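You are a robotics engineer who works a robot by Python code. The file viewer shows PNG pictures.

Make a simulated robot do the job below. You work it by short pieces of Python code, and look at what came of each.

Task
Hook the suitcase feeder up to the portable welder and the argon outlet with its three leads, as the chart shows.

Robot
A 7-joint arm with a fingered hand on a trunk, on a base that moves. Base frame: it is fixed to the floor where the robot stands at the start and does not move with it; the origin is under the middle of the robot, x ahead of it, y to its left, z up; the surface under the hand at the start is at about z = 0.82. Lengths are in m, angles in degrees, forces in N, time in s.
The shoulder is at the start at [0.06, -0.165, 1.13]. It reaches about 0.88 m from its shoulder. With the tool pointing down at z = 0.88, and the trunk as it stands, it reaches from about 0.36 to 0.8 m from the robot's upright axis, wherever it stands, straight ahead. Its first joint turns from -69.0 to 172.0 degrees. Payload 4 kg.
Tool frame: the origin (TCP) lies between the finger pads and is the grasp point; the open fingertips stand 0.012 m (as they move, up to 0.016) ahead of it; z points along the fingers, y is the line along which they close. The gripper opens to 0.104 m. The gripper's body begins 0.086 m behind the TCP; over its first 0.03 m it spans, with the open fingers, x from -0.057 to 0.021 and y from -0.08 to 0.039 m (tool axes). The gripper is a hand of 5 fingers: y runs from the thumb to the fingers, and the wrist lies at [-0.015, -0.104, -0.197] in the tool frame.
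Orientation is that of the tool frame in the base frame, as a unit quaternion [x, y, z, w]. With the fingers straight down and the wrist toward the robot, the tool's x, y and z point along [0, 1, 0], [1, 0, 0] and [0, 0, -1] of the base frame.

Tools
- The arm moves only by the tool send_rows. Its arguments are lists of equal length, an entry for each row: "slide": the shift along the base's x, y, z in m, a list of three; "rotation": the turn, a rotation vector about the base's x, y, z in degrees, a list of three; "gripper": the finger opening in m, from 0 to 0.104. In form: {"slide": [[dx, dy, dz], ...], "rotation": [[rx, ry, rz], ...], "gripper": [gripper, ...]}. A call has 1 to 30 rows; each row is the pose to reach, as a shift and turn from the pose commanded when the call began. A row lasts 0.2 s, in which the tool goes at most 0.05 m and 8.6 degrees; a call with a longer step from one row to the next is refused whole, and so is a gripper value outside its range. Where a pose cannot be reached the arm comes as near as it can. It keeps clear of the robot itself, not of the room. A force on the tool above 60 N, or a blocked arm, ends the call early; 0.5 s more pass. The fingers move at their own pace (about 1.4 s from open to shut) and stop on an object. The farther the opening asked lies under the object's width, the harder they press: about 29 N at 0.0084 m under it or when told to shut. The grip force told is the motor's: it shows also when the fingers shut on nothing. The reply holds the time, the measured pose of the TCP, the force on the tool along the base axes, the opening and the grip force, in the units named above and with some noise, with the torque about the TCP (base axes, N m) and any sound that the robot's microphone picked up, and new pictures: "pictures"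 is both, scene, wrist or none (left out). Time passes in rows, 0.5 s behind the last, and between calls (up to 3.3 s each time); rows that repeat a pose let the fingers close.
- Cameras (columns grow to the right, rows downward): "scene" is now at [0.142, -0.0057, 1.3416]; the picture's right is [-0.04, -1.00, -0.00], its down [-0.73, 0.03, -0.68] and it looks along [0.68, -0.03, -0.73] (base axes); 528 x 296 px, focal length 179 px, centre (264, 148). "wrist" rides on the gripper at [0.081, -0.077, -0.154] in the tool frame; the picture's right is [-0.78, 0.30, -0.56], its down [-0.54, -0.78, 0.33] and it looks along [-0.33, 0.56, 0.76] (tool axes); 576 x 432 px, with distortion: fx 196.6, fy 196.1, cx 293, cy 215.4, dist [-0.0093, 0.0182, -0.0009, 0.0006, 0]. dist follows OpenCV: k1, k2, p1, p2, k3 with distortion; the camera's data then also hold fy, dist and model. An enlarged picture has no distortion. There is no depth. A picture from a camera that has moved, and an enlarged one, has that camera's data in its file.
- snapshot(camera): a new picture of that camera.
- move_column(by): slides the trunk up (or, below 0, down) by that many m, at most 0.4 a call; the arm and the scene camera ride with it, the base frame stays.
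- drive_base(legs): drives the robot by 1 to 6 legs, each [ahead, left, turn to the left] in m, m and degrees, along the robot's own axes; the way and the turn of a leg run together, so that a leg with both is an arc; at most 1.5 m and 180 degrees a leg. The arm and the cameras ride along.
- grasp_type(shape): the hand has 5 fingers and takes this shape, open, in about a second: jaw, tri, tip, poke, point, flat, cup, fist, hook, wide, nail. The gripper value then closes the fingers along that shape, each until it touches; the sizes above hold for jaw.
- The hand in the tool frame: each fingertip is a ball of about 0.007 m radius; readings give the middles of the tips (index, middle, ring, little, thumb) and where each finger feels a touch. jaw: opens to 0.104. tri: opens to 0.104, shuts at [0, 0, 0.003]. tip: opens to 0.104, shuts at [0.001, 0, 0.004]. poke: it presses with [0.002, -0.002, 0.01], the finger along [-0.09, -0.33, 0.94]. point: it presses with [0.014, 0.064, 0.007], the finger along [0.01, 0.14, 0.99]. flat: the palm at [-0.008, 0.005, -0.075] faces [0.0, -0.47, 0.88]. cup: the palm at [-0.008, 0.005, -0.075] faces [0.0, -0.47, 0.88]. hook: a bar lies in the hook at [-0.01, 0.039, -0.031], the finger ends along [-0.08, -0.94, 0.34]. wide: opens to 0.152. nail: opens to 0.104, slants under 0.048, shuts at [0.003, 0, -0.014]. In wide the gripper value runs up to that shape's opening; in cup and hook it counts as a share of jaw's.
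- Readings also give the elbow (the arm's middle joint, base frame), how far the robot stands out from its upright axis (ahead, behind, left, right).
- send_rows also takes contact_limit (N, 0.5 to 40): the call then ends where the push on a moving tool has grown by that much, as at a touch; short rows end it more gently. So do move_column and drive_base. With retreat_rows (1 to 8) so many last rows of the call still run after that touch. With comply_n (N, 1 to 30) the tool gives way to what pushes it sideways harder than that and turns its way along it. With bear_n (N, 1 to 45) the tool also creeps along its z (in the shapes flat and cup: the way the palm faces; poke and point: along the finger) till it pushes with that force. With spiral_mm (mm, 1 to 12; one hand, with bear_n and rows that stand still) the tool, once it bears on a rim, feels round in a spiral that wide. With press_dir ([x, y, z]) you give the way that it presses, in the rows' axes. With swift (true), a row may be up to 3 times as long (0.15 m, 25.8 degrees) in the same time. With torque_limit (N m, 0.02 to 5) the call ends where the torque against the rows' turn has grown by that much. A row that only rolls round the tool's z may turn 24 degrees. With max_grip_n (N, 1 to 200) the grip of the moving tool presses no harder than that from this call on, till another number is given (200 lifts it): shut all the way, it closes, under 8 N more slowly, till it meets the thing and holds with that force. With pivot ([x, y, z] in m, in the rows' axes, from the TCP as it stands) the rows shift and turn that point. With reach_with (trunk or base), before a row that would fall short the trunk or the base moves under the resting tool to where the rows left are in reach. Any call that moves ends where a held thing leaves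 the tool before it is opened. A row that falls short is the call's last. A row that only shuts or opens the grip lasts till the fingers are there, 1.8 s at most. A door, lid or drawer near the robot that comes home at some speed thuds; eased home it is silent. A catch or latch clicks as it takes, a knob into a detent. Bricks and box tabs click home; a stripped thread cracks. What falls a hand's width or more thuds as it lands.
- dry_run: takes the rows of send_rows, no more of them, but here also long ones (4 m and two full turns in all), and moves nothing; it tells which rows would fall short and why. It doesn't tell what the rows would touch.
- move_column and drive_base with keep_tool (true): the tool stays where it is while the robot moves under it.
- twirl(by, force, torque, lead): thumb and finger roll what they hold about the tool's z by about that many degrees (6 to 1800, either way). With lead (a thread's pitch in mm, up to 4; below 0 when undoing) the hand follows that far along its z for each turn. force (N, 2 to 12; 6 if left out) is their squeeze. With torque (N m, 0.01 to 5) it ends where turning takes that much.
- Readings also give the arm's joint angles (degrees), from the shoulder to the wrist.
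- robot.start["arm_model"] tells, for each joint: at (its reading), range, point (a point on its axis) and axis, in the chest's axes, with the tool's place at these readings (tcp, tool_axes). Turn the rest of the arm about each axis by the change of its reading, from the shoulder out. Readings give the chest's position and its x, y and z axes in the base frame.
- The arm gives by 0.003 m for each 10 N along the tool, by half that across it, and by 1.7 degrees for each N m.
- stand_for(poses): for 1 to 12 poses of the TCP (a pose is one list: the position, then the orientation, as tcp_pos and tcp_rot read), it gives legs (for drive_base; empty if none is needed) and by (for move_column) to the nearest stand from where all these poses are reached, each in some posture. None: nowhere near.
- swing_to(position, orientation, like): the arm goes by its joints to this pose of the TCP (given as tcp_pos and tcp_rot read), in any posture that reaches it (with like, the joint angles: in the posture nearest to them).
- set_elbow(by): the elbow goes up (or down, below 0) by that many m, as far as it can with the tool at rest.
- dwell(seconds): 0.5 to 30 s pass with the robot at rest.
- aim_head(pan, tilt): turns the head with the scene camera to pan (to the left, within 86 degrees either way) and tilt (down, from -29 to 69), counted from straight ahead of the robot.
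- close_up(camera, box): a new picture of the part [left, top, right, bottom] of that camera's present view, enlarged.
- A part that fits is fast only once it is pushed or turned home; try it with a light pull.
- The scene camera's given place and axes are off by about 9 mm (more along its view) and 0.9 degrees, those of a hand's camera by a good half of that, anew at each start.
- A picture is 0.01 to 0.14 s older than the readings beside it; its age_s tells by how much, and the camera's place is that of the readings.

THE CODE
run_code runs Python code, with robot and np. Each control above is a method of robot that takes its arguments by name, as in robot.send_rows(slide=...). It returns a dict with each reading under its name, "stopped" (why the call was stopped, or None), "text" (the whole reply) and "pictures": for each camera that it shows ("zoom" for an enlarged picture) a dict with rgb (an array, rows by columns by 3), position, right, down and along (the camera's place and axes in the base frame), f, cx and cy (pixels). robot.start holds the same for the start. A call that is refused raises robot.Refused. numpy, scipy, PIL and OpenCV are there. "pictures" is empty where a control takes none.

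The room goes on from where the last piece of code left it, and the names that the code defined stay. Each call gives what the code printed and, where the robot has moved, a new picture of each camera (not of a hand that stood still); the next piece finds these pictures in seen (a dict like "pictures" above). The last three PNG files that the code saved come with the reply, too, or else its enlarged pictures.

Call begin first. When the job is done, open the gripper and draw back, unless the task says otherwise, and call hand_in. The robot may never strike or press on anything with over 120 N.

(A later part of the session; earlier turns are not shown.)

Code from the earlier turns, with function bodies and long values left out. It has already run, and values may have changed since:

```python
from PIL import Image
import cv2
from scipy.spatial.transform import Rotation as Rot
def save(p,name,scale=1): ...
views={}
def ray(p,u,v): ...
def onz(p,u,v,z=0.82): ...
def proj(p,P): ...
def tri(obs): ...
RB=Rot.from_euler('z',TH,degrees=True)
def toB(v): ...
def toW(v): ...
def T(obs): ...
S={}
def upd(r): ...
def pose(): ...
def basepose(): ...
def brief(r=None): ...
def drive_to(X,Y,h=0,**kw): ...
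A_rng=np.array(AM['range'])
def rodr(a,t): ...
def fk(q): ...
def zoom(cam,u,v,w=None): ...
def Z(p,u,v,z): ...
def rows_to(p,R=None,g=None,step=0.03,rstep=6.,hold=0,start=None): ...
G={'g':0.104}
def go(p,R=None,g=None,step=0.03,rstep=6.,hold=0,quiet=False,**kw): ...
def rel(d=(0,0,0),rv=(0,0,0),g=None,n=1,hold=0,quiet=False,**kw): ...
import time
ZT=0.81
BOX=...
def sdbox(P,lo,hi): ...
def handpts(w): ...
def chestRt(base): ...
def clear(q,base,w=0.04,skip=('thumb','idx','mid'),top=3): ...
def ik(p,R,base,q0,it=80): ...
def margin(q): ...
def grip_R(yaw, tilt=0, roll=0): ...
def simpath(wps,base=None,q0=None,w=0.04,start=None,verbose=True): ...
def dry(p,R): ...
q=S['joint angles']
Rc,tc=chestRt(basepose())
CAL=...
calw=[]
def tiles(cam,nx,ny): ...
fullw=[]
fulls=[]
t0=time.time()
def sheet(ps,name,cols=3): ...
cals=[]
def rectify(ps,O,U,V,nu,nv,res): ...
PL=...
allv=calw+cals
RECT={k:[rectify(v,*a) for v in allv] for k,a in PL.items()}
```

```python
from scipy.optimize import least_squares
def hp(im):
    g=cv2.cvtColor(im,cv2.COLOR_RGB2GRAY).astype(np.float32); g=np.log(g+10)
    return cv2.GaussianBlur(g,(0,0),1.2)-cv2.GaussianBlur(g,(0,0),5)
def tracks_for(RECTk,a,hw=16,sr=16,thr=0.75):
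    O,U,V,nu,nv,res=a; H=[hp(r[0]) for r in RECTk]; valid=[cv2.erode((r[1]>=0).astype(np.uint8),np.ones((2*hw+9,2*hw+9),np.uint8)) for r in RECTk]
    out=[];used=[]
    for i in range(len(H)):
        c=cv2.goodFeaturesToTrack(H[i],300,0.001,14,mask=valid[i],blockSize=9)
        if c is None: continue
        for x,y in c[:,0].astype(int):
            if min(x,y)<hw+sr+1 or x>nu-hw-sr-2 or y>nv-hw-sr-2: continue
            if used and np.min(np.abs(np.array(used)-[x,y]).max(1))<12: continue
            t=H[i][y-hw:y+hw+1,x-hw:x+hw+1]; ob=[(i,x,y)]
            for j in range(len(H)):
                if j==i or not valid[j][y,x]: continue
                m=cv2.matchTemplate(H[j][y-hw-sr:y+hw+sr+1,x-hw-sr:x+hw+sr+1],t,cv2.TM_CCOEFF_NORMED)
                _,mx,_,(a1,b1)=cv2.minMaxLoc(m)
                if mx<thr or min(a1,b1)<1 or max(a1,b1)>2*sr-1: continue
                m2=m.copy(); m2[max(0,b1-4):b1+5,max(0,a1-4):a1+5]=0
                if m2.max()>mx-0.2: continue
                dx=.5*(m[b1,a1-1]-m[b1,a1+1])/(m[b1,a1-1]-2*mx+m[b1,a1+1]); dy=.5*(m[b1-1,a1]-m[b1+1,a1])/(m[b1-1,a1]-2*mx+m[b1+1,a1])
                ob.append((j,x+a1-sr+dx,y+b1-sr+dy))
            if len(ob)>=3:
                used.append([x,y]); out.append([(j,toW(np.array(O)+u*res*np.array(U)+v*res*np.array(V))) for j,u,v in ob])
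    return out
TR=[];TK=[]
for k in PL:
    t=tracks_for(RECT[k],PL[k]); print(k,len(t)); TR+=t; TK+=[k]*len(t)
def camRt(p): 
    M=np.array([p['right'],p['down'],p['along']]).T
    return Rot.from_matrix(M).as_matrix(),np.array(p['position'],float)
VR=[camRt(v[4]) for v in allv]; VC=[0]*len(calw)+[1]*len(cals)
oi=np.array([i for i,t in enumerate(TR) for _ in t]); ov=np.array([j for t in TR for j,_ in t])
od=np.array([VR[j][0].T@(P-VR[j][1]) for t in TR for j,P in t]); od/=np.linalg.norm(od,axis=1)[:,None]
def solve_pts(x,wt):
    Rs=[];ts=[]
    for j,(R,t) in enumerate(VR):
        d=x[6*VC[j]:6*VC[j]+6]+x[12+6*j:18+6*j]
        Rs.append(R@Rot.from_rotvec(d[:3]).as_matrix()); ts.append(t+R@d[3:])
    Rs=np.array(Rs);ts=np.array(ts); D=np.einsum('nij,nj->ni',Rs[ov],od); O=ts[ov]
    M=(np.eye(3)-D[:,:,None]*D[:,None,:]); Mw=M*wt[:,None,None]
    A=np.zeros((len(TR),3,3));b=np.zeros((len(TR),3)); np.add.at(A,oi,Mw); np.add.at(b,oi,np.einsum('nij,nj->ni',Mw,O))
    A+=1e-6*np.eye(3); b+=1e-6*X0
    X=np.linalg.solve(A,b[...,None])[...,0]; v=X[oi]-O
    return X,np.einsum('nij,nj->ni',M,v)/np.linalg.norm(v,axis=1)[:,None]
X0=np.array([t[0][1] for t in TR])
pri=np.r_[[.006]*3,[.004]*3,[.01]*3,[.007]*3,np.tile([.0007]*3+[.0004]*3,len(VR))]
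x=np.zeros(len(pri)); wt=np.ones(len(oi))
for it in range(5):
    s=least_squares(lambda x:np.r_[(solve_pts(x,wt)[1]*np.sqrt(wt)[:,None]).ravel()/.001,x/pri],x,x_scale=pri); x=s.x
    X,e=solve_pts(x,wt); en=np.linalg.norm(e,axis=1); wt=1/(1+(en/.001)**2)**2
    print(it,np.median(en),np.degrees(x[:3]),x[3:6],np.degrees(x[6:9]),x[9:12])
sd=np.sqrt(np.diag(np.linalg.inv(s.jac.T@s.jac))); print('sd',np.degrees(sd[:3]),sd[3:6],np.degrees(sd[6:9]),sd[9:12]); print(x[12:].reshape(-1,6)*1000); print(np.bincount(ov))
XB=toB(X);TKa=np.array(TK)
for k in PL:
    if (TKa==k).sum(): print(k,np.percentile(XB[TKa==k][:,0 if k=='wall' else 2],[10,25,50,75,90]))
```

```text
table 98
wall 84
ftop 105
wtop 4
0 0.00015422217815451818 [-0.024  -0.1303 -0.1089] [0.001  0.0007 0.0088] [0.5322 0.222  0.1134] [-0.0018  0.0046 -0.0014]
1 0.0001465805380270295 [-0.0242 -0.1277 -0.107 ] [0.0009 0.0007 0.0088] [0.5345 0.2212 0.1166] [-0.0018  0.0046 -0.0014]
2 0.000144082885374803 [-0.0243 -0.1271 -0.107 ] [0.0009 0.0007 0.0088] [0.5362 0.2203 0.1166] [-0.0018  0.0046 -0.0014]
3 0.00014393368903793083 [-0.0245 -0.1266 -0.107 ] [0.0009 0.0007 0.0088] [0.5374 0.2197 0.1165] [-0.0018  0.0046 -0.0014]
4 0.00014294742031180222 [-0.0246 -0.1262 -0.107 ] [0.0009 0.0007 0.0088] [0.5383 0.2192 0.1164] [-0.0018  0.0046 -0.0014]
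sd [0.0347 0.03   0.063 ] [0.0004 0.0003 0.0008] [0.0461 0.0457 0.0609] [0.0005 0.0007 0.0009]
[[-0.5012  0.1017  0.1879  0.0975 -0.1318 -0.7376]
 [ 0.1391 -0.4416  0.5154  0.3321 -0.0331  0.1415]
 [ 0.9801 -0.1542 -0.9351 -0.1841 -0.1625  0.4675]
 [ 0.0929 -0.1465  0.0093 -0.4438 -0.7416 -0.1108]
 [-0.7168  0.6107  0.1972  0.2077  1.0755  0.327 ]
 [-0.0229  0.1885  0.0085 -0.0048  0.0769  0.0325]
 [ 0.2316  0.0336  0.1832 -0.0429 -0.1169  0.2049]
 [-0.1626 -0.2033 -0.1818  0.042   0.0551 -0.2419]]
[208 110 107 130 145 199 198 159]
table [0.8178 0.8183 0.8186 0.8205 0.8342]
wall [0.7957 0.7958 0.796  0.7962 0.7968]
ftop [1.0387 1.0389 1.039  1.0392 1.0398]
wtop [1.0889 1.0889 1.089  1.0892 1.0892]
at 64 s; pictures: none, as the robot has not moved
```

```python
CALX={'wrist':x[:6].copy(),'scene':x[6:12].copy()}
def fix(p,cam):
    if p.get('fixed'): return p
    R,t=camRt(p); d=CALX[cam]; R2=R@Rot.from_rotvec(d[:3]).as_matrix()
    q=dict(p); q.update(position=t+R@d[3:],right=R2[:,0],down=R2[:,1],along=R2[:,2],fixed=True); return q
_zoom=zoom
def zoom(cam,u,v,w=None): return fix(_zoom(cam,u,v,w),cam)
def snap(cam): return fix(robot.snapshot(camera=cam)['pictures'][cam],cam)
def look(cam,P,w=None):
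    p=snap(cam); uv=proj(p,toW(P)); return zoom(cam,uv[0],uv[1],w)
ZT=0.819
z1,z2,z3,z4=[fix(views[k],'scene') for k in('z1','z2','z3','z4')]; z5=fix(views['z5'],'wrist')
print('CONTROL',T([(z2,158,181),(z4,176,194)]))
print('POWER',T([(z2,247,179),(z4,272,193)]))
print('GAS',T([(z2,336,177.5),(z4,367.5,191.5)]))
print('feeder top L',T([(z2,173,33),(z4,38,40)]),'R',T([(z2,484,29),(z4,373,37)]))
print('feeder bot L',T([(z2,83,240),(z4,165,257)]),'R',T([(z2,341,236),(z4,441,251)]))
print('ARGON',T([(z3,215.5,182.5),(z5,193,256)]),'AIR',T([(z3,303,182.5),(z5,288,325.5)]))
print('outlet top',T([(z3,153,91),(z5,171,123)]),T([(z3,343,91),(z5,384,287)]),T([(z3,350,53),(z5,425,231)]))
print('outlet bot',T([(z3,184,253),(z5,122,283)]),T([(z3,356,253),(z5,303,408)]))
print('welder bottom',toB(onz(z1,94,270,ZT)),toB(onz(z1,429,271,ZT)))
def topview(ps,name,X0,X1,Y0,Y1,z=0.83,res=0.0005,grid=0.02,marks=()):
    nu=int((Y1-Y0)/res);nv=int((X1-X0)/res)
    im,_=rectify(ps,[X1,Y1,z],[0,-1,0],[-1,0,0],nu,nv,res); im=im.copy(); ov=im.copy()
    for X in np.arange(np.ceil(X0/grid)*grid,X1,grid):
        v=int(round((X1-X)/res)); cv2.line(ov,(0,v),(nu,v),(0,255,0),1); cv2.putText(im,'%.2f'%X,(2,v-2),0,.4,(255,255,255),1);cv2.putText(ov,'%.2f'%X,(2,v-2),0,.4,(255,255,255),1)
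    for Y in np.arange(np.ceil(Y0/grid)*grid,Y1,grid):
        u=int(round((Y1-Y)/res)); cv2.line(ov,(u,0),(u,nv),(0,255,0),1); cv2.putText(im,'%.2f'%Y,(u+2,12),0,.4,(255,255,255),1);cv2.putText(ov,'%.2f'%Y,(u+2,12),0,.4,(255,255,255),1)
    im=cv2.addWeighted(im,.8,ov,.2,0)
    for m in marks: cv2.circle(im,(int(round((Y1-m[1])/res)),int(round((X1-m[0])/res))),3,(255,0,255),-1)
    if name: Image.fromarray(im).save(name)
    return im
cw=[[fix(p,'wrist') for p in v] for v in calw]
topview(cw[1],'a.png',0.42,0.8,-0.65,0.15,0.831,0.0006,0.05)
a=topview(cw[2],None,0.53,0.67,-0.39,-0.25,0.832,0.00025);b=topview(cw[0],None,0.53,0.67,-0.39,-0.25,0.832,0.00025)
sheet([a,b],'b.png',2)
```

```text
CONTROL (array([ 0.2413, -0.4018,  0.8933]), [0.0002, 0.0002])
POWER (array([ 0.2429, -0.4739,  0.8932]), [0.0006, 0.0006])
GAS (array([ 0.2443, -0.5461,  0.8933]), [0.0006, 0.0006])
feeder top L (array([ 0.2441, -0.3633,  1.0342]), [0.0005, 0.0005]) R (array([ 0.2482, -0.5854,  1.0338]), [0.0009, 0.0009])
feeder bot L (array([ 0.2425, -0.3644,  0.8221]), [0.0007, 0.0007]) R (array([ 0.2468, -0.5861,  0.8227]), [0.0001, 0.0001])
ARGON (array([ 0.5092, -0.6359,  0.8934]), [0.0004, 0.0004]) AIR (array([ 0.509 , -0.7077,  0.8934]), [0.0005, 0.0005])
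outlet top (array([ 0.5095, -0.5991,  0.9771]), [0.0004, 0.0004]) (array([ 0.513 , -0.7453,  0.9749]), [0.0001, 0.0001]) (array([ 0.5745, -0.7458,  0.9782]), [0.0005, 0.0005])
outlet bot (array([ 0.5121, -0.5983,  0.8198]), [0.0007, 0.0007]) (array([ 0.515 , -0.746 ,  0.8175]), [0.0007, 0.0007])
welder bottom [0.2163 0.1808 0.819 ] [ 0.2143 -0.0945  0.819 ]
at 64 s; pictures: a.png, b.png
```

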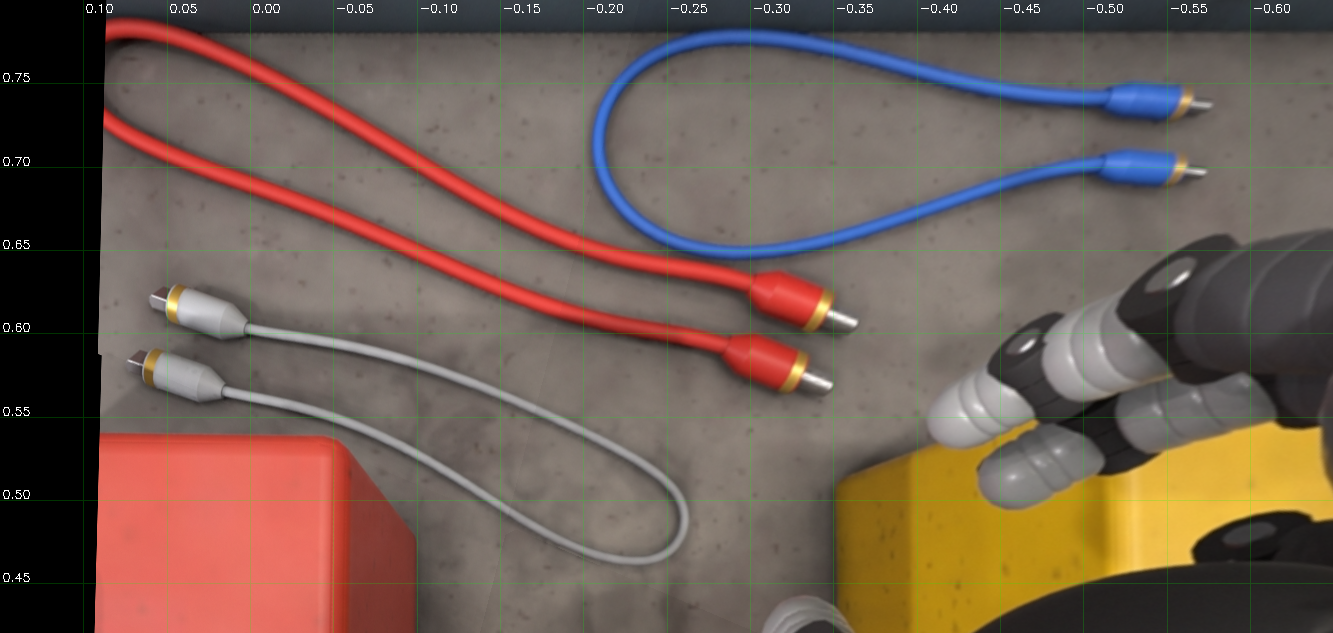

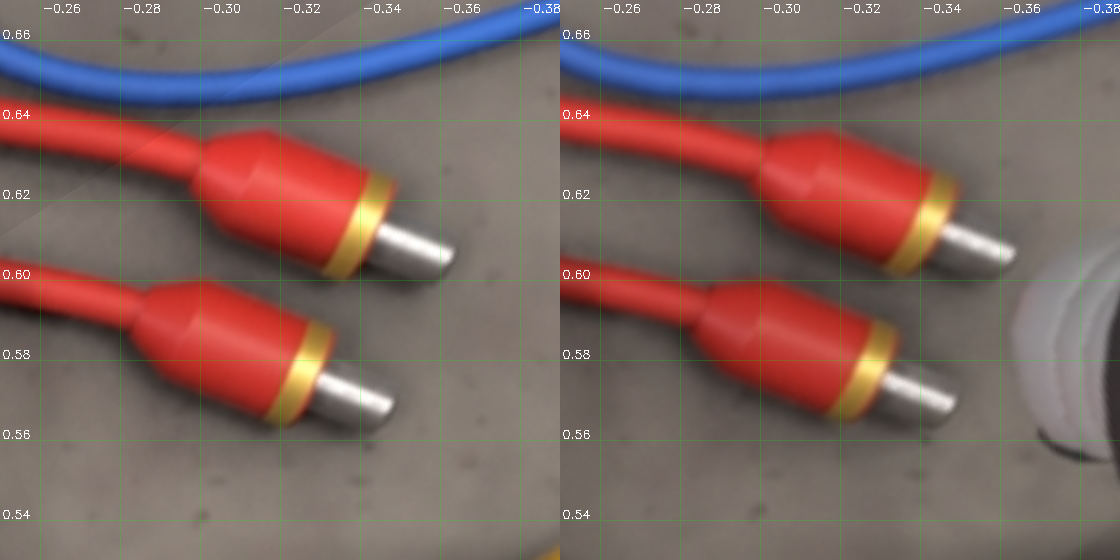

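```python
BOX.update({'welder':([0.213,-0.099,ZT],[0.482,0.183,1.09]),'whandle':([0.25,0.03,1.08],[0.45,0.058,1.14]),
 'feeder':([0.241,-0.587,ZT],[0.515,-0.352,1.04]),'fhandle':([0.28,-0.485,1.03],[0.48,-0.452,1.09]),
 'outlet':([0.509,-0.747,ZT],[0.577,-0.597,0.979]),'pipes':([0.57,-0.73,0.9],[0.8,-0.62,0.97]),'pipes2':([0.75,-0.73,0.9],[0.8,-0.62,1.8]),
 'bench':([0.149,-2.5,0.78],[0.8,0.375,ZT]),'rim':([0.779,-0.87,ZT],[0.8,0.375,0.87]),'wall':([0.797,-3,0],[1.2,3,3])})
def search(p,R,bases,n=4,w=0.04,top=6,seed=None):
    rng=np.random.default_rng(0); out=[]
    for b in bases:
        for k in range(n):
            q0=np.array(seed if seed is not None else S['joint angles'],float)+(rng.normal(0,25,7) if k else 0); q0=np.clip(q0,A_rng[:,0]+3,A_rng[:,1]-3)
            q,e=ik(p,R,b,q0)
            if e<5e-4: out.append((min(margin(q),30),b,q.round(0),clear(q,b,w,top=4)))
    out.sort(key=lambda o:-(min(o[0],20)+200*min(o[3][0][0],.05)))
    for o in out[:top]: print('%.0f'%o[0],o[1],o[2],o[3])
    print(len(out))
pN=np.array([0.582,-0.310,0.834])
search(pN,grip_R(-111,33),[(X,Y,h,z) for X in(0.0,0.06) for Y in(-0.2,0.0) for h in (0,) for z in (1.25,1.35)],seed=[100,20,-120,80,-110,90,130])
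print('POWER');search([0.222,-0.474,0.893],grip_R(1,33),[(X,Y,0,z) for X in(-0.2,-0.3) for Y in(-0.2,-0.35) for z in (1.15,1.3)],n=2)
print('PLUS');search([0.194,0.08,0.893],grip_R(0,33),[(X,Y,0,z) for X in(-0.2,-0.3) for Y in(0.2,0.35) for z in (1.15,1.3)],n=2)
```

```text
0
POWER
18 (-0.3, -0.35, 0, 1.15) [ 107.   23. -129.  116. -117.   94.   15.] [(0.002, 'feeder', 'idx'), (0.07, 'fhandle', 'cam'), (0.08, 'bench', 'little'), (0.243, 'welder', 'wrist')]
14 (-0.3, -0.35, 0, 1.15) [ 111.   20. -133.  116. -114.   91.   17.] [(0.002, 'feeder', 'idx'), (0.07, 'fhandle', 'cam'), (0.08, 'bench', 'little'), (0.244, 'welder', 'wrist')]
11 (-0.2, -0.35, 0, 1.15) [ 106.   23. -128.  133. -115.  103.   32.] [(0.002, 'feeder', 'idx'), (0.07, 'fhandle', 'cam'), (0.08, 'bench', 'little'), (0.243, 'welder', 'wrist')]
10 (-0.3, -0.35, 0, 1.3) [  89.   16. -137.  102. -128.   87.   23.] [(0.002, 'feeder', 'idx'), (0.07, 'fhandle', 'cam'), (0.08, 'bench', 'little'), (0.243, 'welder', 'wrist')]
9 (-0.2, -0.35, 0, 1.3) [  86.   16. -138.  118. -131.   97.   38.] [(0.002, 'feeder', 'idx'), (0.07, 'fhandle', 'cam'), (0.08, 'bench', 'little'), (0.243, 'welder', 'wrist')]
6 (-0.2, -0.35, 0, 1.15) [ 101.   26. -123.  133. -118.  109.   29.] [(0.002, 'feeder', 'idx'), (0.07, 'fhandle', 'cam'), (0.08, 'bench', 'little'), (0.243, 'welder', 'wrist')]
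16
PLUS
18 (-0.3, 0.2, 0, 1.15) [ 107.   22. -128.  120. -115.   97.   20.] [(0.002, 'welder', 'idx'), (0.083, 'bench', 'little'), (0.1, 'whandle', 'cam'), (0.313, 'feeder', 'upper')]
17 (-0.3, 0.2, 0, 1.15) [ 107.   23. -128.  120. -116.   98.   20.] [(0.002, 'welder', 'idx'), (0.083, 'bench', 'little'), (0.1, 'whandle', 'cam'), (0.31, 'feeder', 'upper')]
10 (-0.3, 0.2, 0, 1.3) [  89.   15. -137.  106. -128.   90.   28.] [(0.002, 'welder', 'idx'), (0.083, 'bench', 'little'), (0.1, 'whandle', 'cam'), (0.356, 'feeder', 'upper')]
9 (-0.2, 0.2, 0, 1.3) [  84.   15. -138.  121. -130.  101.   43.] [(0.002, 'welder', 'idx'), (0.055, 'whandle', 'fore'), (0.083, 'bench', 'little'), (0.318, 'feeder', 'upper')]
7 (-0.2, 0.2, 0, 1.15) [ 104.   21. -126.  137. -112.  107.   38.] [(0.002, 'welder', 'idx'), (0.058, 'whandle', 'fore'), (0.083, 'bench', 'little'), (0.273, 'feeder', 'upper')]
7 (-0.2, 0.2, 0, 1.15) [ 104.   21. -126.  137. -112.  107.   38.] [(0.002, 'welder', 'idx'), (0.058, 'whandle', 'fore'), (0.083, 'bench', 'little'), (0.274, 'feeder', 'upper')]
14
at 64 s; pictures: none, as the robot has not moved
```

```python
def gripB(yaw,tilt,roll=0): return grip_R(yaw+180,-tilt,-roll)
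print(gripB(0,40).as_matrix().T.round(2))
print('pick');search(pN,gripB(-111,40),[(X,Y,h,z) for X in(-0.05,0.0) for Y in(-0.2,-0.05) for h in (0,) for z in (1.25,1.38)],seed=[90,30,-90,90,-110,80,-100],n=3)
print('POWER');search([0.222,-0.474,0.893],gripB(1,40),[(X,Y,h,z) for X in(-0.25,-0.35) for Y in(-0.3,-0.5) for h in (0,30) for z in (1.15,1.3)],n=3,seed=[70,30,-70,100,-110,40,-140],top=8)
```

```text
[[-0.77  0.   -0.64]
 [ 0.    1.   -0.  ]
 [ 0.64 -0.   -0.77]]
pick
25 (-0.05, -0.05, 0, 1.25) [  77.   23. -116.   64. -139.   80. -110.] [(0.028, 'bench', 'idx2'), (0.028, 'welder', 'wrist'), (0.048, 'feeder', 'fore'), (0.079, 'fhandle', 'upper')]
26 (-0.05, -0.05, 0, 1.25) [  79.   22. -121.   64. -135.   78. -108.] [(0.028, 'bench', 'idx2'), (0.028, 'welder', 'wrist'), (0.055, 'feeder', 'fore'), (0.09, 'fhandle', 'upper')]
24 (-0.05, -0.05, 0, 1.38) [  60.    9. -117.   30. -140.   63. -111.] [(0.028, 'bench', 'idx2'), (0.028, 'welder', 'wrist'), (0.058, 'feeder', 'thumb'), (0.135, 'rim', 'idx2')]
24 (-0.05, -0.05, 0, 1.38) [  61.    8. -123.   30. -135.   62. -110.] [(0.028, 'bench', 'idx2'), (0.028, 'welder', 'wrist'), (0.058, 'feeder', 'thumb'), (0.135, 'rim', 'idx2')]
20 (0.0, -0.2, 0, 1.38) [  60.   -3. -120.   37. -138.   78. -102.] [(0.028, 'bench', 'idx2'), (0.028, 'welder', 'wrist'), (0.058, 'feeder', 'thumb'), (0.101, 'fhandle', 'upper')]
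20 (0.0, -0.2, 0, 1.38) [  60.   -3. -121.   37. -137.   78. -102.] [(0.028, 'bench', 'idx2'), (0.028, 'welder', 'wrist'), (0.058, 'feeder', 'thumb'), (0.102, 'fhandle', 'upper')]
21
POWER
2 (-0.25, -0.5, 0, 1.15) [ 105.   38. -127.  128. -162.   32. -149.] [(0.003, 'feeder', 'mid'), (0.077, 'fhandle', 'little'), (0.087, 'bench', 'idx2'), (0.293, 'outlet', 'thumb')]
1 (-0.25, -0.5, 30, 1.15) [  99.   86. -124.  143. -159.   40. -167.] [(0.003, 'feeder', 'mid'), (0.077, 'fhandle', 'little'), (0.087, 'bench', 'idx2'), (0.293, 'outlet', 'thumb')]
1 (-0.25, -0.5, 30, 1.15) [  63.   87.  -87.  143. -158.   41. -170.] [(0.003, 'feeder', 'mid'), (0.077, 'fhandle', 'little'), (0.087, 'bench', 'idx2'), (0.293, 'outlet', 'thumb')]
1 (-0.25, -0.5, 0, 1.15) [  89.   44. -109.  128. -150.   38. -171.] [(0.003, 'feeder', 'mid'), (0.077, 'fhandle', 'little'), (0.087, 'bench', 'idx2'), (0.293, 'outlet', 'thumb')]
1 (-0.25, -0.5, 0, 1.15) [  89.   44. -109.  128. -150.   38. -171.] [(0.003, 'feeder', 'mid'), (0.077, 'fhandle', 'little'), (0.087, 'bench', 'idx2'), (0.293, 'outlet', 'thumb')]
1 (-0.35, -0.5, 0, 1.15) [ 102.   34. -122.  108. -141.   20. -171.] [(0.003, 'feeder', 'mid'), (0.077, 'fhandle', 'little'), (0.087, 'bench', 'idx2'), (0.293, 'outlet', 'thumb')]
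1 (-0.35, -0.5, 0, 1.15) [ 102.   34. -122.  108. -141.   20. -171.] [(0.003, 'feeder', 'mid'), (0.077, 'fhandle', 'little'), (0.087, 'bench', 'idx2'), (0.293, 'outlet', 'thumb')]
1 (-0.35, -0.5, 0, 1.15) [ 102.   34. -122.  108. -141.   20. -171.] [(0.003, 'feeder', 'mid'), (0.077, 'fhandle', 'little'), (0.087, 'bench', 'idx2'), (0.293, 'outlet', 'thumb')]
11
at 64 s; pictures: none, as the robot has not moved
```

```python
simpath([([0.42,-0.22,1.3],grip_R(30,20)),([0.44,-0.2,1.42],grip_R(90))])
go([0.42,-0.22,1.3],grip_R(30,20),quiet=True)
go([0.44,-0.2,1.42],grip_R(90),g=0.026,hold=3)
upd(robot.aim_head(pan=0,tilt=15))
p,R=pose()
z=look('scene',p+R.apply([-0.01,0,-0.05]),150)
def toolview(z,name,y=0.03,res=0.00025,x0=-0.08,x1=0.05,z0=-0.13,z1=0.03):
    p,R=pose(); nu=int((x1-x0)/res);nv=int((z1-z0)/res)
    im,_=rectify([z],p+R.apply([x1,y,z0]),R.apply([-1,0,0]),R.apply([0,0,1]),nu,nv,res); im=(255*(im/255.)**.6).astype(np.uint8)
    for a in np.arange(x0,x1,.01):
        u=int(round((x1-a)/res)); cv2.line(im,(u,0),(u,nv),(0,160,0),1); cv2.putText(im,'%d'%round(a*1000),(u+1,10),0,.35,(255,0,0),1)
    for a in np.arange(z0,z1,.01):
        v=int(round((a-z0)/res)); cv2.line(im,(0,v),(nu,v),(0,160,0),1); cv2.putText(im,'%d'%round(a*1000),(1,v-1),0,.35,(255,0,0),1)
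    Image.fromarray(im).save(name)
toolview(z,'a.png'); print(toB(z['position']),S['fingertips'])
```

```text
[ 0.42 -0.22  1.3 ] err 0.0000 margin 16 worst (0.12, 'feeder', 'little') q [ 127.   22. -111.  119.  -96.   94.  -23.] [(0.222, 'welder', 'thumb'), (0.267, 'feeder', 'mid')]
[ 0.44 -0.2   1.42] err 0.0000 margin 22 worst (0.232, 'welder', 'thumb') q [ 132.   30. -100.  104.  -88.   82. -106.] [(0.305, 'wall', 'mid2'), (0.332, 'welder', 'idx')]
t 69.2 stop None | p [ 0.4434 -0.1979  1.4193] x [-0.     1.    -0.004] y [1.    0.    0.005] z [ 0.005 -0.004 -1.   ]
  F [-1.5 -0.5 -0.6] T [ 0.01 -0.    0.01] w 0.0262 g 0.0 q [131.9, 29.2, -99.6, 104.2, -88.0, 82.2, -105.5] base [-0.064 -0.2    0.165  1.387]
  >> mean force: [-0.3, 0.1, 0.17]
  >> joints allow a turn about the tool's z of: [110.0, -50.0]
[ 0.0901 -0.1986  1.651 ] [[0.0085, 0.0205, 0.0035], [-0.0091, 0.0199, 0.0037], [-0.0254, -0.0068, -0.0554], [-0.0368, -0.0078, -0.063], [0.0007, -0.0213, 0.003]]
at 70 s; pictures: scene, wrist, a.png
```

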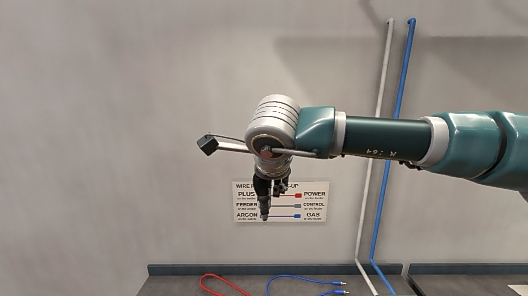

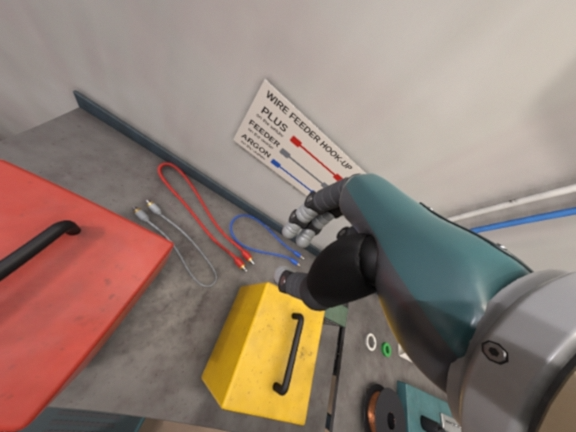

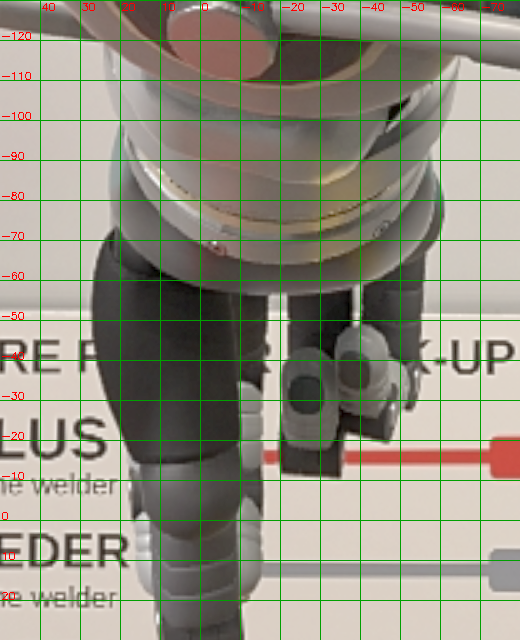

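```python
go([0.44,-0.2,1.45],grip_R(90,0,27),hold=3)
p,R=pose()
z=look('scene',p+R.apply([-0.01,0,-0.05]),150)
toolview(z,'a.png',y=0.02); print(R.inv().apply(toB(z['position'])-p))
```

```text
t 72.2 stop None | p [ 0.4384 -0.2007  1.4506] x [-0.007  1.     0.003] y [ 0.889  0.008 -0.459] z [-0.459 -0.001 -0.889]
  F [-0.2 -0.5  0.9] T [-0.01 -0.02  0.  ] w 0.0262 g 0.1 q [126.9, 20.9, -95.9, 76.0, -66.2, 99.6, -124.2] base [-0.064 -0.2    0.165  1.387]
  >> mean force: [0.25, 0.12, 0.32]
  >> joints allow a turn about the tool's z of: [60.0, -50.0]
[ 0.0053 -0.401  -0.0184]
at 72 s; pictures: scene, wrist, a.png
```

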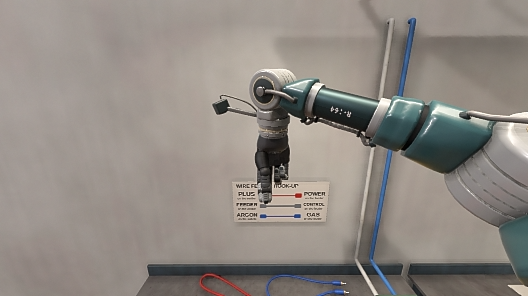

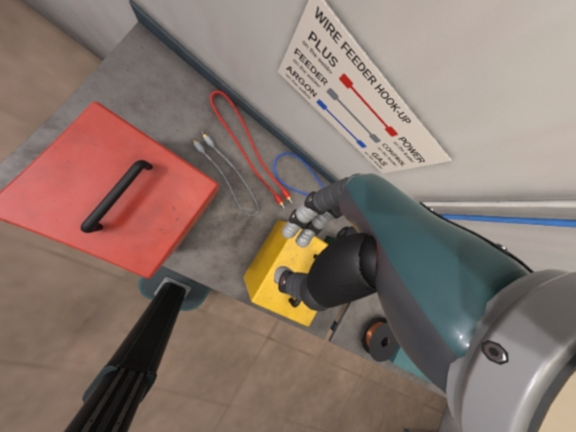

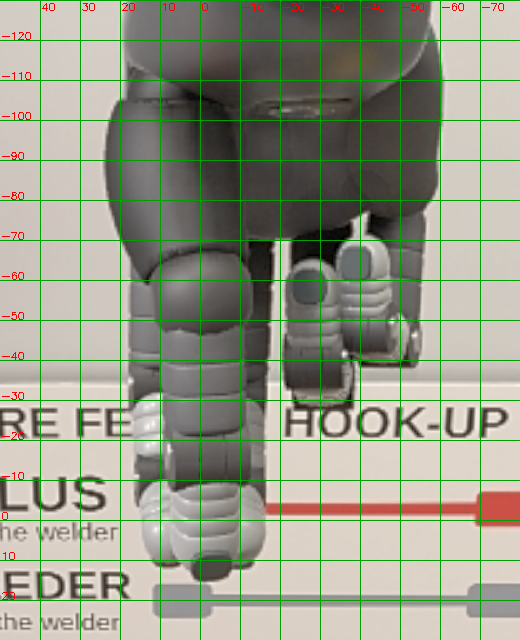

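```python
def flip(q):
    q=np.array(q,float); q[4]+=180 if q[4]<0 else -180; q[5]*=-1; q[6]+=180 if q[6]<0 else -180; return q
GP=np.array([0,0,0.004])
def tcp_for(Gp,R): return np.array(Gp,float)-R.apply(GP)
b=(-0.06,-0.1,0,1.3)
RN=gripB(-111,40,2)
qa,e=ik([0.56,-0.27,1.2],RN,b,flip([95,25,-116,80,-125,80,-110])); print(qa,e)
q=simpath([([0.582,-0.31,0.95],RN),([0.582,-0.31,0.835],RN),([0.582,-0.31,0.9],RN),([0.5,-0.27,1.15],RN)],base=b,q0=qa,start=([0.56,-0.27,1.2],RN))
b2=(-0.33,-0.25,0,1.3)
q=simpath([([0.15,-0.35,1.1],gripB(-50,40)),([0.12,-0.45,1.0],gripB(0,40)),([0.222,-0.474,0.893],gripB(0,40))],base=b2,q0=q,start=(np.array([0.23,-0.42,1.15]),RN))
print('POWER');search([0.222,-0.474,0.893],gripB(1,40),[(X,Y,h,z) for X in(-0.25,-0.35,-0.45) for Y in(-0.1,-0.25,-0.4) for h in (0,-25) for z in (1.0,1.15,1.3)],n=1,seed=[80,30,-90,100,30,-40,20],top=14)
```

```text
[ 111.6812   21.1171 -113.5871   82.1177   64.1659 -102.4482   61.7592] 0.00011109598804635761
[ 0.582 -0.31   0.95 ] err 0.0000 margin 14 worst (0.025, 'welder', 'wrist') q [  87.   18. -123.   69.   51.  -84.   74.] [(0.025, 'welder', 'wrist'), (0.058, 'feeder', 'thumb')]
[ 0.582 -0.31   0.835] err 0.0000 margin 22 worst (0.023, 'welder', 'wrist') q [  73.   10. -125.   50.   48.  -75.   75.] [(0.023, 'welder', 'wrist'), (0.03, 'bench', 'idx2')]
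[ 0.582 -0.31   0.9  ] err 0.0000 margin 22 worst (0.023, 'welder', 'wrist') q [  82.   15. -124.   62.   49.  -81.   75.] [(0.023, 'welder', 'wrist'), (0.058, 'feeder', 'thumb')]
[ 0.5  -0.27  1.15] err 0.0000 margin 9 worst (0.011, 'welder', 'wrist') q [ 109.   26. -115.   98.   63. -106.   74.] [(0.1, 'welder', 'cam'), (0.112, 'whandle', 'cam')]
[ 0.15 -0.35  1.1 ] err 0.0000 margin 8 worst (0.06, 'fhandle', 'idx') q [ 112.   40. -123.  136.   35.  -77.   56.] [(0.084, 'feeder', 'mid'), (0.146, 'fhandle', 'mid')]
[ 0.12 -0.45  1.  ] err 0.0002 margin 1 worst (0.077, 'feeder', 'mid') q [ 115.   80. -146.  125.   87.  -10.  -68.] [(0.104, 'feeder', 'mid'), (0.147, 'fhandle', 'little')]
[ 0.222 -0.474  0.893] err 0.0002 margin 2 worst (0.003, 'feeder', 'mid') q [  63.   65.  -99.   93.  135.  -14. -124.] [(0.003, 'feeder', 'mid'), (0.076, 'fhandle', 'little')]
POWER
30 (-0.25, -0.1, 0, 1.0) [ 112.   96. -101.  103.  127.  -63. -103.] [(0.003, 'feeder', 'mid'), (0.077, 'fhandle', 'little'), (0.087, 'bench', 'idx2'), (0.293, 'outlet', 'thumb')]
27 (-0.25, -0.1, 0, 1.15) [ 105.   95. -120.  102.  136.  -44. -125.] [(0.003, 'feeder', 'mid'), (0.077, 'fhandle', 'little'), (0.087, 'bench', 'idx2'), (0.293, 'outlet', 'thumb')]
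30 (-0.25, -0.1, -25, 1.0) [  97.   58.  -91.   92.  133.  -58. -106.] [(0.003, 'feeder', 'mid'), (0.077, 'fhandle', 'little'), (0.087, 'bench', 'idx2'), (0.293, 'outlet', 'thumb')]
21 (-0.25, -0.25, 0, 1.0) [ 113.   87. -103.  123.  112.  -47.  -74.] [(0.003, 'feeder', 'mid'), (0.077, 'fhandle', 'little'), (0.087, 'bench', 'idx2'), (0.293, 'outlet', 'thumb')]
30 (-0.25, -0.25, -25, 1.0) [ 106.   50. -101.  110.  122.  -39.  -82.] [(0.003, 'feeder', 'mid'), (0.077, 'fhandle', 'little'), (0.087, 'bench', 'idx2'), (0.293, 'outlet', 'thumb')]
29 (-0.25, -0.4, 0, 1.3) [  63.   56. -106.  115.   10.  -19.    3.] [(0.003, 'feeder', 'mid'), (0.077, 'fhandle', 'little'), (0.087, 'bench', 'idx2'), (0.293, 'outlet', 'thumb')]
27 (-0.25, -0.4, -25, 1.0) [ 114.   31. -107.  117.   96.  -26.  -41.] [(0.003, 'feeder', 'mid'), (0.077, 'fhandle', 'little'), (0.087, 'bench', 'idx2'), (0.293, 'outlet', 'thumb')]
29 (-0.25, -0.4, -25, 1.15) [  98.   27. -117.  115.   53.  -17.  -15.] [(0.003, 'feeder', 'mid'), (0.077, 'fhandle', 'little'), (0.087, 'bench', 'idx2'), (0.293, 'outlet', 'thumb')]
29 (-0.25, -0.4, -25, 1.3) [  76.   24. -118.  101.   26.  -12.   -6.] [(0.003, 'feeder', 'mid'), (0.077, 'fhandle', 'little'), (0.087, 'bench', 'idx2'), (0.293, 'outlet', 'thumb')]
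30 (-0.35, -0.1, 0, 1.0) [ 104.   79.  -99.   85.  132.  -60. -108.] [(0.003, 'feeder', 'mid'), (0.077, 'fhandle', 'little'), (0.087, 'bench', 'idx2'), (0.293, 'outlet', 'thumb')]
30 (-0.35, -0.1, -25, 1.0) [  93.   41.  -85.   68.  131.  -63. -110.] [(0.003, 'feeder', 'mid'), (0.077, 'fhandle', 'little'), (0.087, 'bench', 'idx2'), (0.293, 'outlet', 'thumb')]
30 (-0.35, -0.25, 0, 1.0) [ 108.   72. -103.  104.  118.  -44.  -82.] [(0.003, 'feeder', 'mid'), (0.077, 'fhandle', 'little'), (0.087, 'bench', 'idx2'), (0.293, 'outlet', 'thumb')]
30 (-0.35, -0.25, -25, 1.0) [ 98.  36. -93.  88. 123. -45. -89.] [(0.003, 'feeder', 'mid'), (0.077, 'fhandle', 'little'), (0.087, 'bench', 'idx2'), (0.293, 'outlet', 'thumb')]
30 (-0.35, -0.4, 0, 1.0) [ 111.   55. -107.  111.   96.  -34.  -47.] [(0.003, 'feeder', 'mid'), (0.077, 'fhandle', 'little'), (0.087, 'bench', 'idx2'), (0.293, 'outlet', 'thumb')]
51
at 72 s; pictures: none, as the robot has not moved
```

```python
def swing(p,R,like,do=True):
    b=basepose(); q1,e=ik(p,R,b,like); q0=np.array(S['joint angles']); worst=min(clear(q0+(q1-q0)*f,b,G['g'])[0] for f in np.linspace(0,1,40))
    print('target',q1.round(0),'err',round(e,4),'worst',worst)
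    if do and e<1e-3 and worst[0]>0.08:
        upd(robot.swing_to(position=toW(p).tolist(),orientation=(RB*R).as_quat().tolist(),like=q1.tolist())); brief()
RN=gripB(-111,40,0)
try: swing([0.56,-0.33,1.36],gripB(-95,40),[115,25,-105,80,75,-90,55])
except robot.Refused as ex: print(ex)
```

```text
target [ 120.   21. -111.   84.   68.  -96.   48.] err 0.0001 worst (0.094, 'wall', 'mid')
t 78.1 stop None | p [ 0.5596 -0.3311  1.3594] x [ 0.066  0.765 -0.64 ] y [ 0.996 -0.088 -0.003] z [-0.059 -0.638 -0.768]
  F [-0.1  0.6  0.4] T [ 0.01 -0.   -0.01] w 0.0262 g 0.1 q [120.5, 20.8, -111.1, 85.2, 68.4, -96.7, 48.6] base [-0.063 -0.2    0.165  1.389]
at 78 s; pictures: scene, wrist
```

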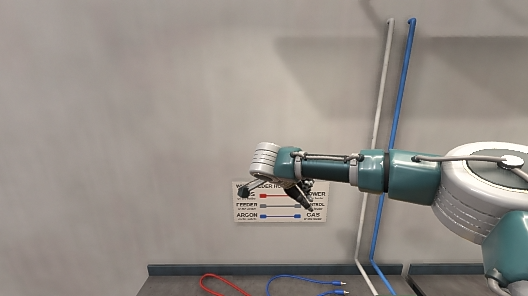

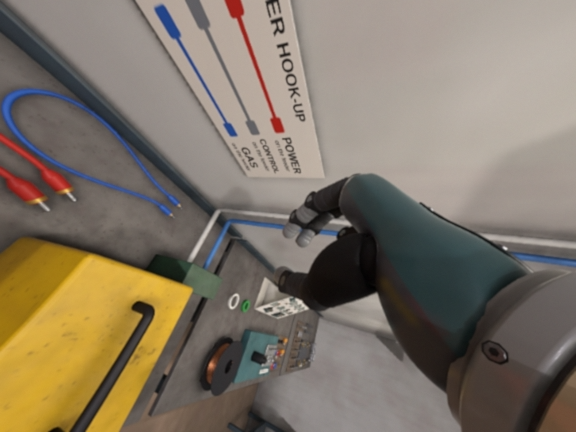

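```python
drive_to(-0.05,-0.1); upd(robot.move_column(by=-0.07)); brief()
upd(robot.aim_head(pan=-10,tilt=50))
simpath([([0.582,-0.31,1.2],RN),([0.582,-0.31,0.95],RN),([0.582,-0.31,0.835],RN)])
go([0.582,-0.31,1.2],RN,g=0.036,hold=1)
print(clear(S['joint angles'],basepose()))
go([0.582,-0.31,1.05],RN,hold=1,step=0.02)
print(clear(S['joint angles'],basepose()))
```

```text
t 81.4 stop None | p [ 0.5726 -0.2298  1.2904] x [ 0.065  0.766 -0.64 ] y [ 0.996 -0.089 -0.006] z [-0.062 -0.637 -0.768]
  F [-0.2 -0.9  0.5] T [-0.01 -0.01 -0.01] w 0.0262 g 0.0 q [120.4, 20.7, -111.0, 85.2, 68.4, -96.7, 48.5] base [-0.05  -0.1    0.171  1.318]
[ 0.582 -0.31   1.2  ] err 0.0000 margin 18 worst (0.153, 'wall', 'kn') q [ 112.   24. -118.   80.   65.  -97.   59.] [(0.153, 'wall', 'kn'), (0.163, 'feeder', 'thumb')]
[ 0.582 -0.31   0.95 ] err 0.0000 margin 19 worst (0.03, 'welder', 'wrist') q [  87.   18. -125.   69.   53.  -83.   74.] [(0.03, 'welder', 'wrist'), (0.058, 'feeder', 'thumb')]
[ 0.582 -0.31   0.835] err 0.0000 margin 20 worst (0.028, 'welder', 'wrist') q [  72.   10. -127.   48.   50.  -73.   75.] [(0.028, 'welder', 'wrist'), (0.029, 'bench', 'idx2')]
t 84.5 stop None | p [ 0.5846 -0.3098  1.2006] x [ 0.273  0.718 -0.641] y [ 0.936 -0.353  0.003] z [-0.224 -0.6   -0.768]
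  F [-0.9 -0.3  1. ] T [-0.01 -0.04  0.02] w 0.0352 g 0.0 q [112.1, 24.7, -117.2, 81.0, 64.3, -97.1, 58.7] base [-0.05  -0.1    0.171  1.318]
  >> joints allow a turn about the tool's z of: [70.0, -110.0]
[(0.153, 'wall', 'kn'), (0.168, 'feeder', 'thumb'), (0.176, 'welder', 'cam')]
t 87.2 stop None | p [ 0.5819 -0.3092  1.0513] x [ 0.277  0.71  -0.648] y [ 0.932 -0.362  0.001] z [-0.234 -0.604 -0.762]
  F [ 0.4  0.  -0.4] T [ 0.01 -0.    0.02] w 0.0352 g 0.0 q [97.9, 22.0, -122.1, 78.6, 57.1, -90.4, 70.1] base [-0.05  -0.1    0.171  1.32 ]
  >> joints allow a turn about the tool's z of: [80.0, -110.0]
[(0.059, 'feeder', 'thumb'), (0.064, 'welder', 'cam'), (0.155, 'wall', 'kn')]
at 87 s; pictures: scene, wrist
```

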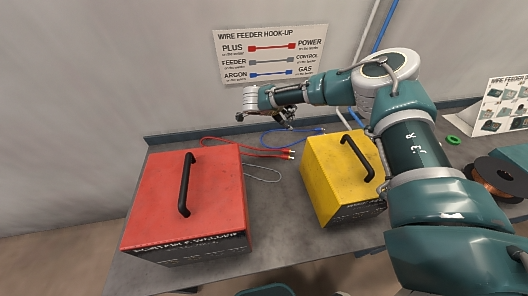

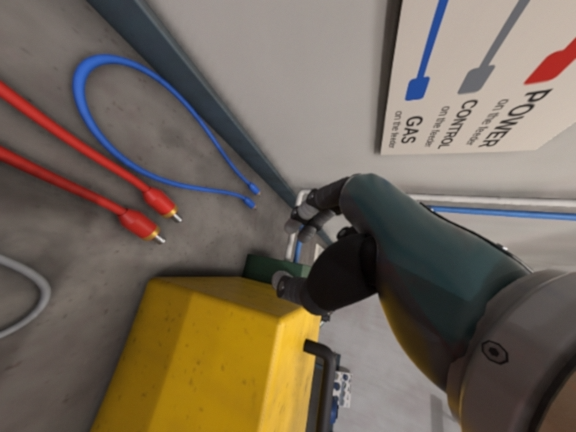

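```python
go([0.582,-0.31,0.92],RN,hold=1,step=0.01,contact_limit=6)
print(clear(S['joint angles'],basepose()))
z=look('scene',[0.52,-0.2,0.98],176); save(z,'a.png',2)
zw=look('wrist',[0.582,-0.31,0.86],200); save(zw,'b.png',1.5)
topview([zw],'c.png',0.53,0.67,-0.39,-0.25,0.832,0.00025,marks=[(0.582,-0.31)])
```

```text
t 92.9 stop None | p [ 0.5797 -0.3104  0.9186] x [ 0.275  0.714 -0.644] y [ 0.933 -0.36  -0.002] z [-0.233 -0.601 -0.765]
  F [-0.6 -0.3  0.2] T [0.03 0.01 0.01] w 0.0352 g 0.1 q [83.6, 17.3, -124.0, 66.9, 50.7, -82.7, 75.1] base [-0.05  -0.1    0.171  1.311]
  >> joints allow a turn about the tool's z of: [50.0, -100.0]
[(0.025, 'welder', 'wrist'), (0.057, 'feeder', 'thumb'), (0.117, 'bench', 'idx2')]
at 93 s; pictures: scene, wrist, a.png, b.png, c.png
```

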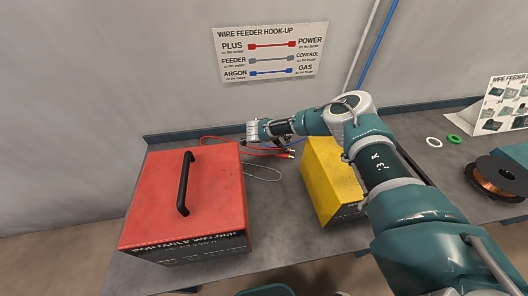

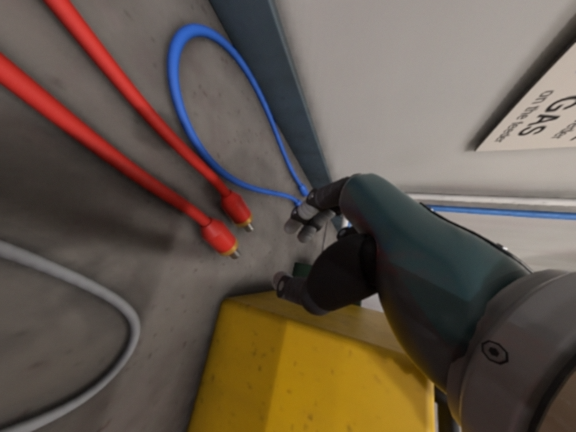

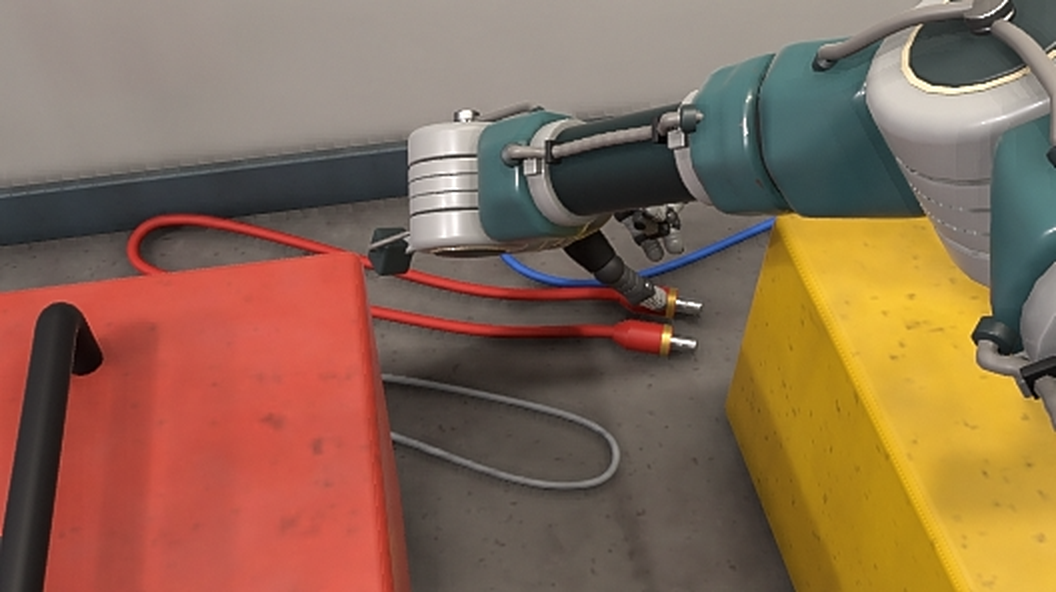

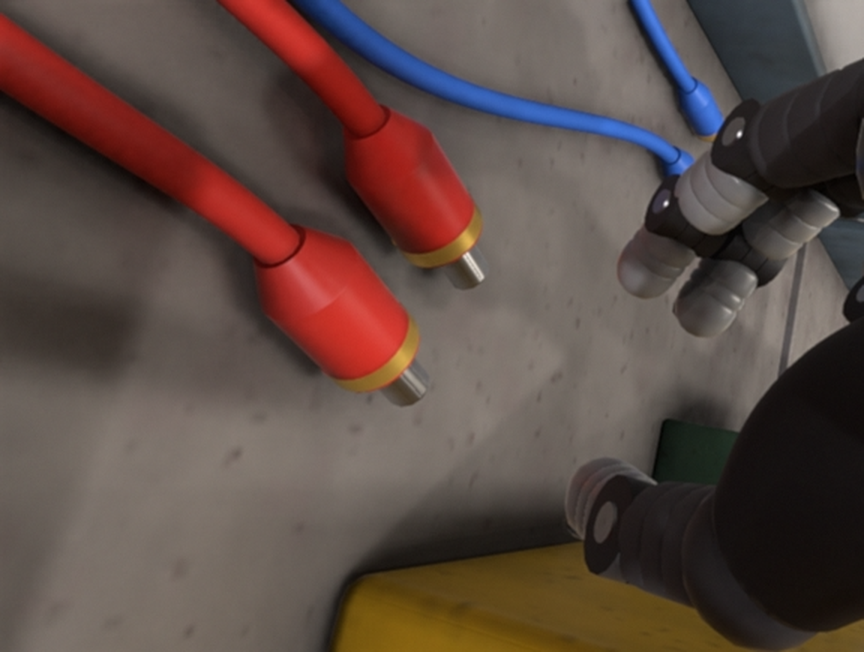

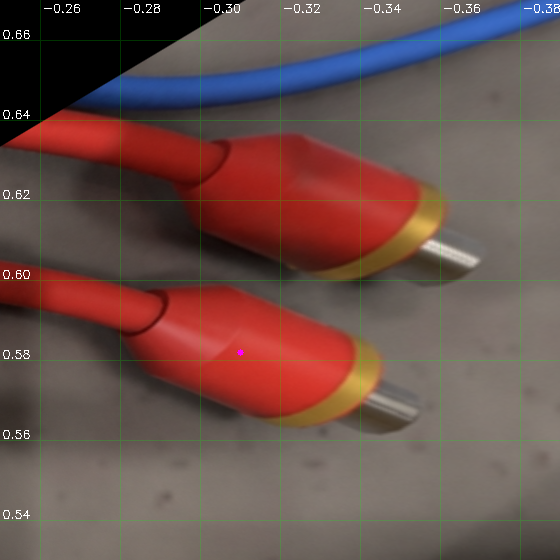

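```python
PLUG={'red':[(0.0205,0.0062),(0.0,0.0062),(0,0.0132),(-0.007,0.0132),(-0.032,0.0132),(-0.046,0.0068)],
'blue':[(0.016,0.003),(0.0,0.003),(0,0.0095),(-0.007,0.0095),(-0.032,0.0095),(-0.046,0.005)],
'grey':[(0,0.011),(-0.007,0.011),(-0.031,0.011),(-0.045,0.005)]}
def circ(c,a,r,n=48):
    a=np.array(a,float);a/=np.linalg.norm(a); u=np.cross(a,[0,0,1.]) if abs(a[2])<.9 else np.cross(a,[1.,0,0]); u/=np.linalg.norm(u); v=np.cross(a,u)
    t=np.linspace(0,2*np.pi,n); return np.array(c)+r*(np.outer(np.cos(t),u)+np.outer(np.sin(t),v))
def overlay(p,curves,name=None,scale=2,gamma=0.75,pts=()):
    im=cv2.resize((255*(np.asarray(p['rgb'])/255.)**gamma).astype(np.uint8),None,fx=scale,fy=scale,interpolation=cv2.INTER_CUBIC)
    for c in curves:
        uv=(proj(p,toW(c))+.5)*scale-.5; cv2.polylines(im,[np.round(uv*8).astype(np.int32)],False,(0,255,0),1,cv2.LINE_AA,3)
    for P in pts:
        uv=(proj(p,toW(P))+.5)*scale-.5; cv2.drawMarker(im,(int(round(uv[0])),int(round(uv[1]))),(0,255,255),cv2.MARKER_CROSS,12,1)
    if name: Image.fromarray(im).save(name)
    return im
def plugcurves(kind,face,ax):
    ax=np.array(ax,float)/np.linalg.norm(ax); return [circ(np.array(face)+s*ax,ax,r) for s,r in PLUG[kind]]
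def hd(a,el=0): return np.array([np.cos(np.radians(a))*np.cos(np.radians(el)),np.sin(np.radians(a))*np.cos(np.radians(el)),np.sin(np.radians(el))])
for i in range(4):
    upd(robot.dwell(seconds=0.5)); print(pose()[0])
face=np.array([0.5755,-0.3275,0.832]);ax=hd(-111.4)
overlay(look('scene',face,88),plugcurves('red',face,ax),'a.png'); overlay(look('wrist',face,96),plugcurves('red',face,ax),'b.png',1.5);
```

```text
[ 0.5797 -0.3104  0.9184]
[ 0.5796 -0.3104  0.9185]
[ 0.5797 -0.3104  0.9185]
[ 0.5797 -0.3104  0.9185]
at 95 s; pictures: scene, wrist, a.png, b.png
```

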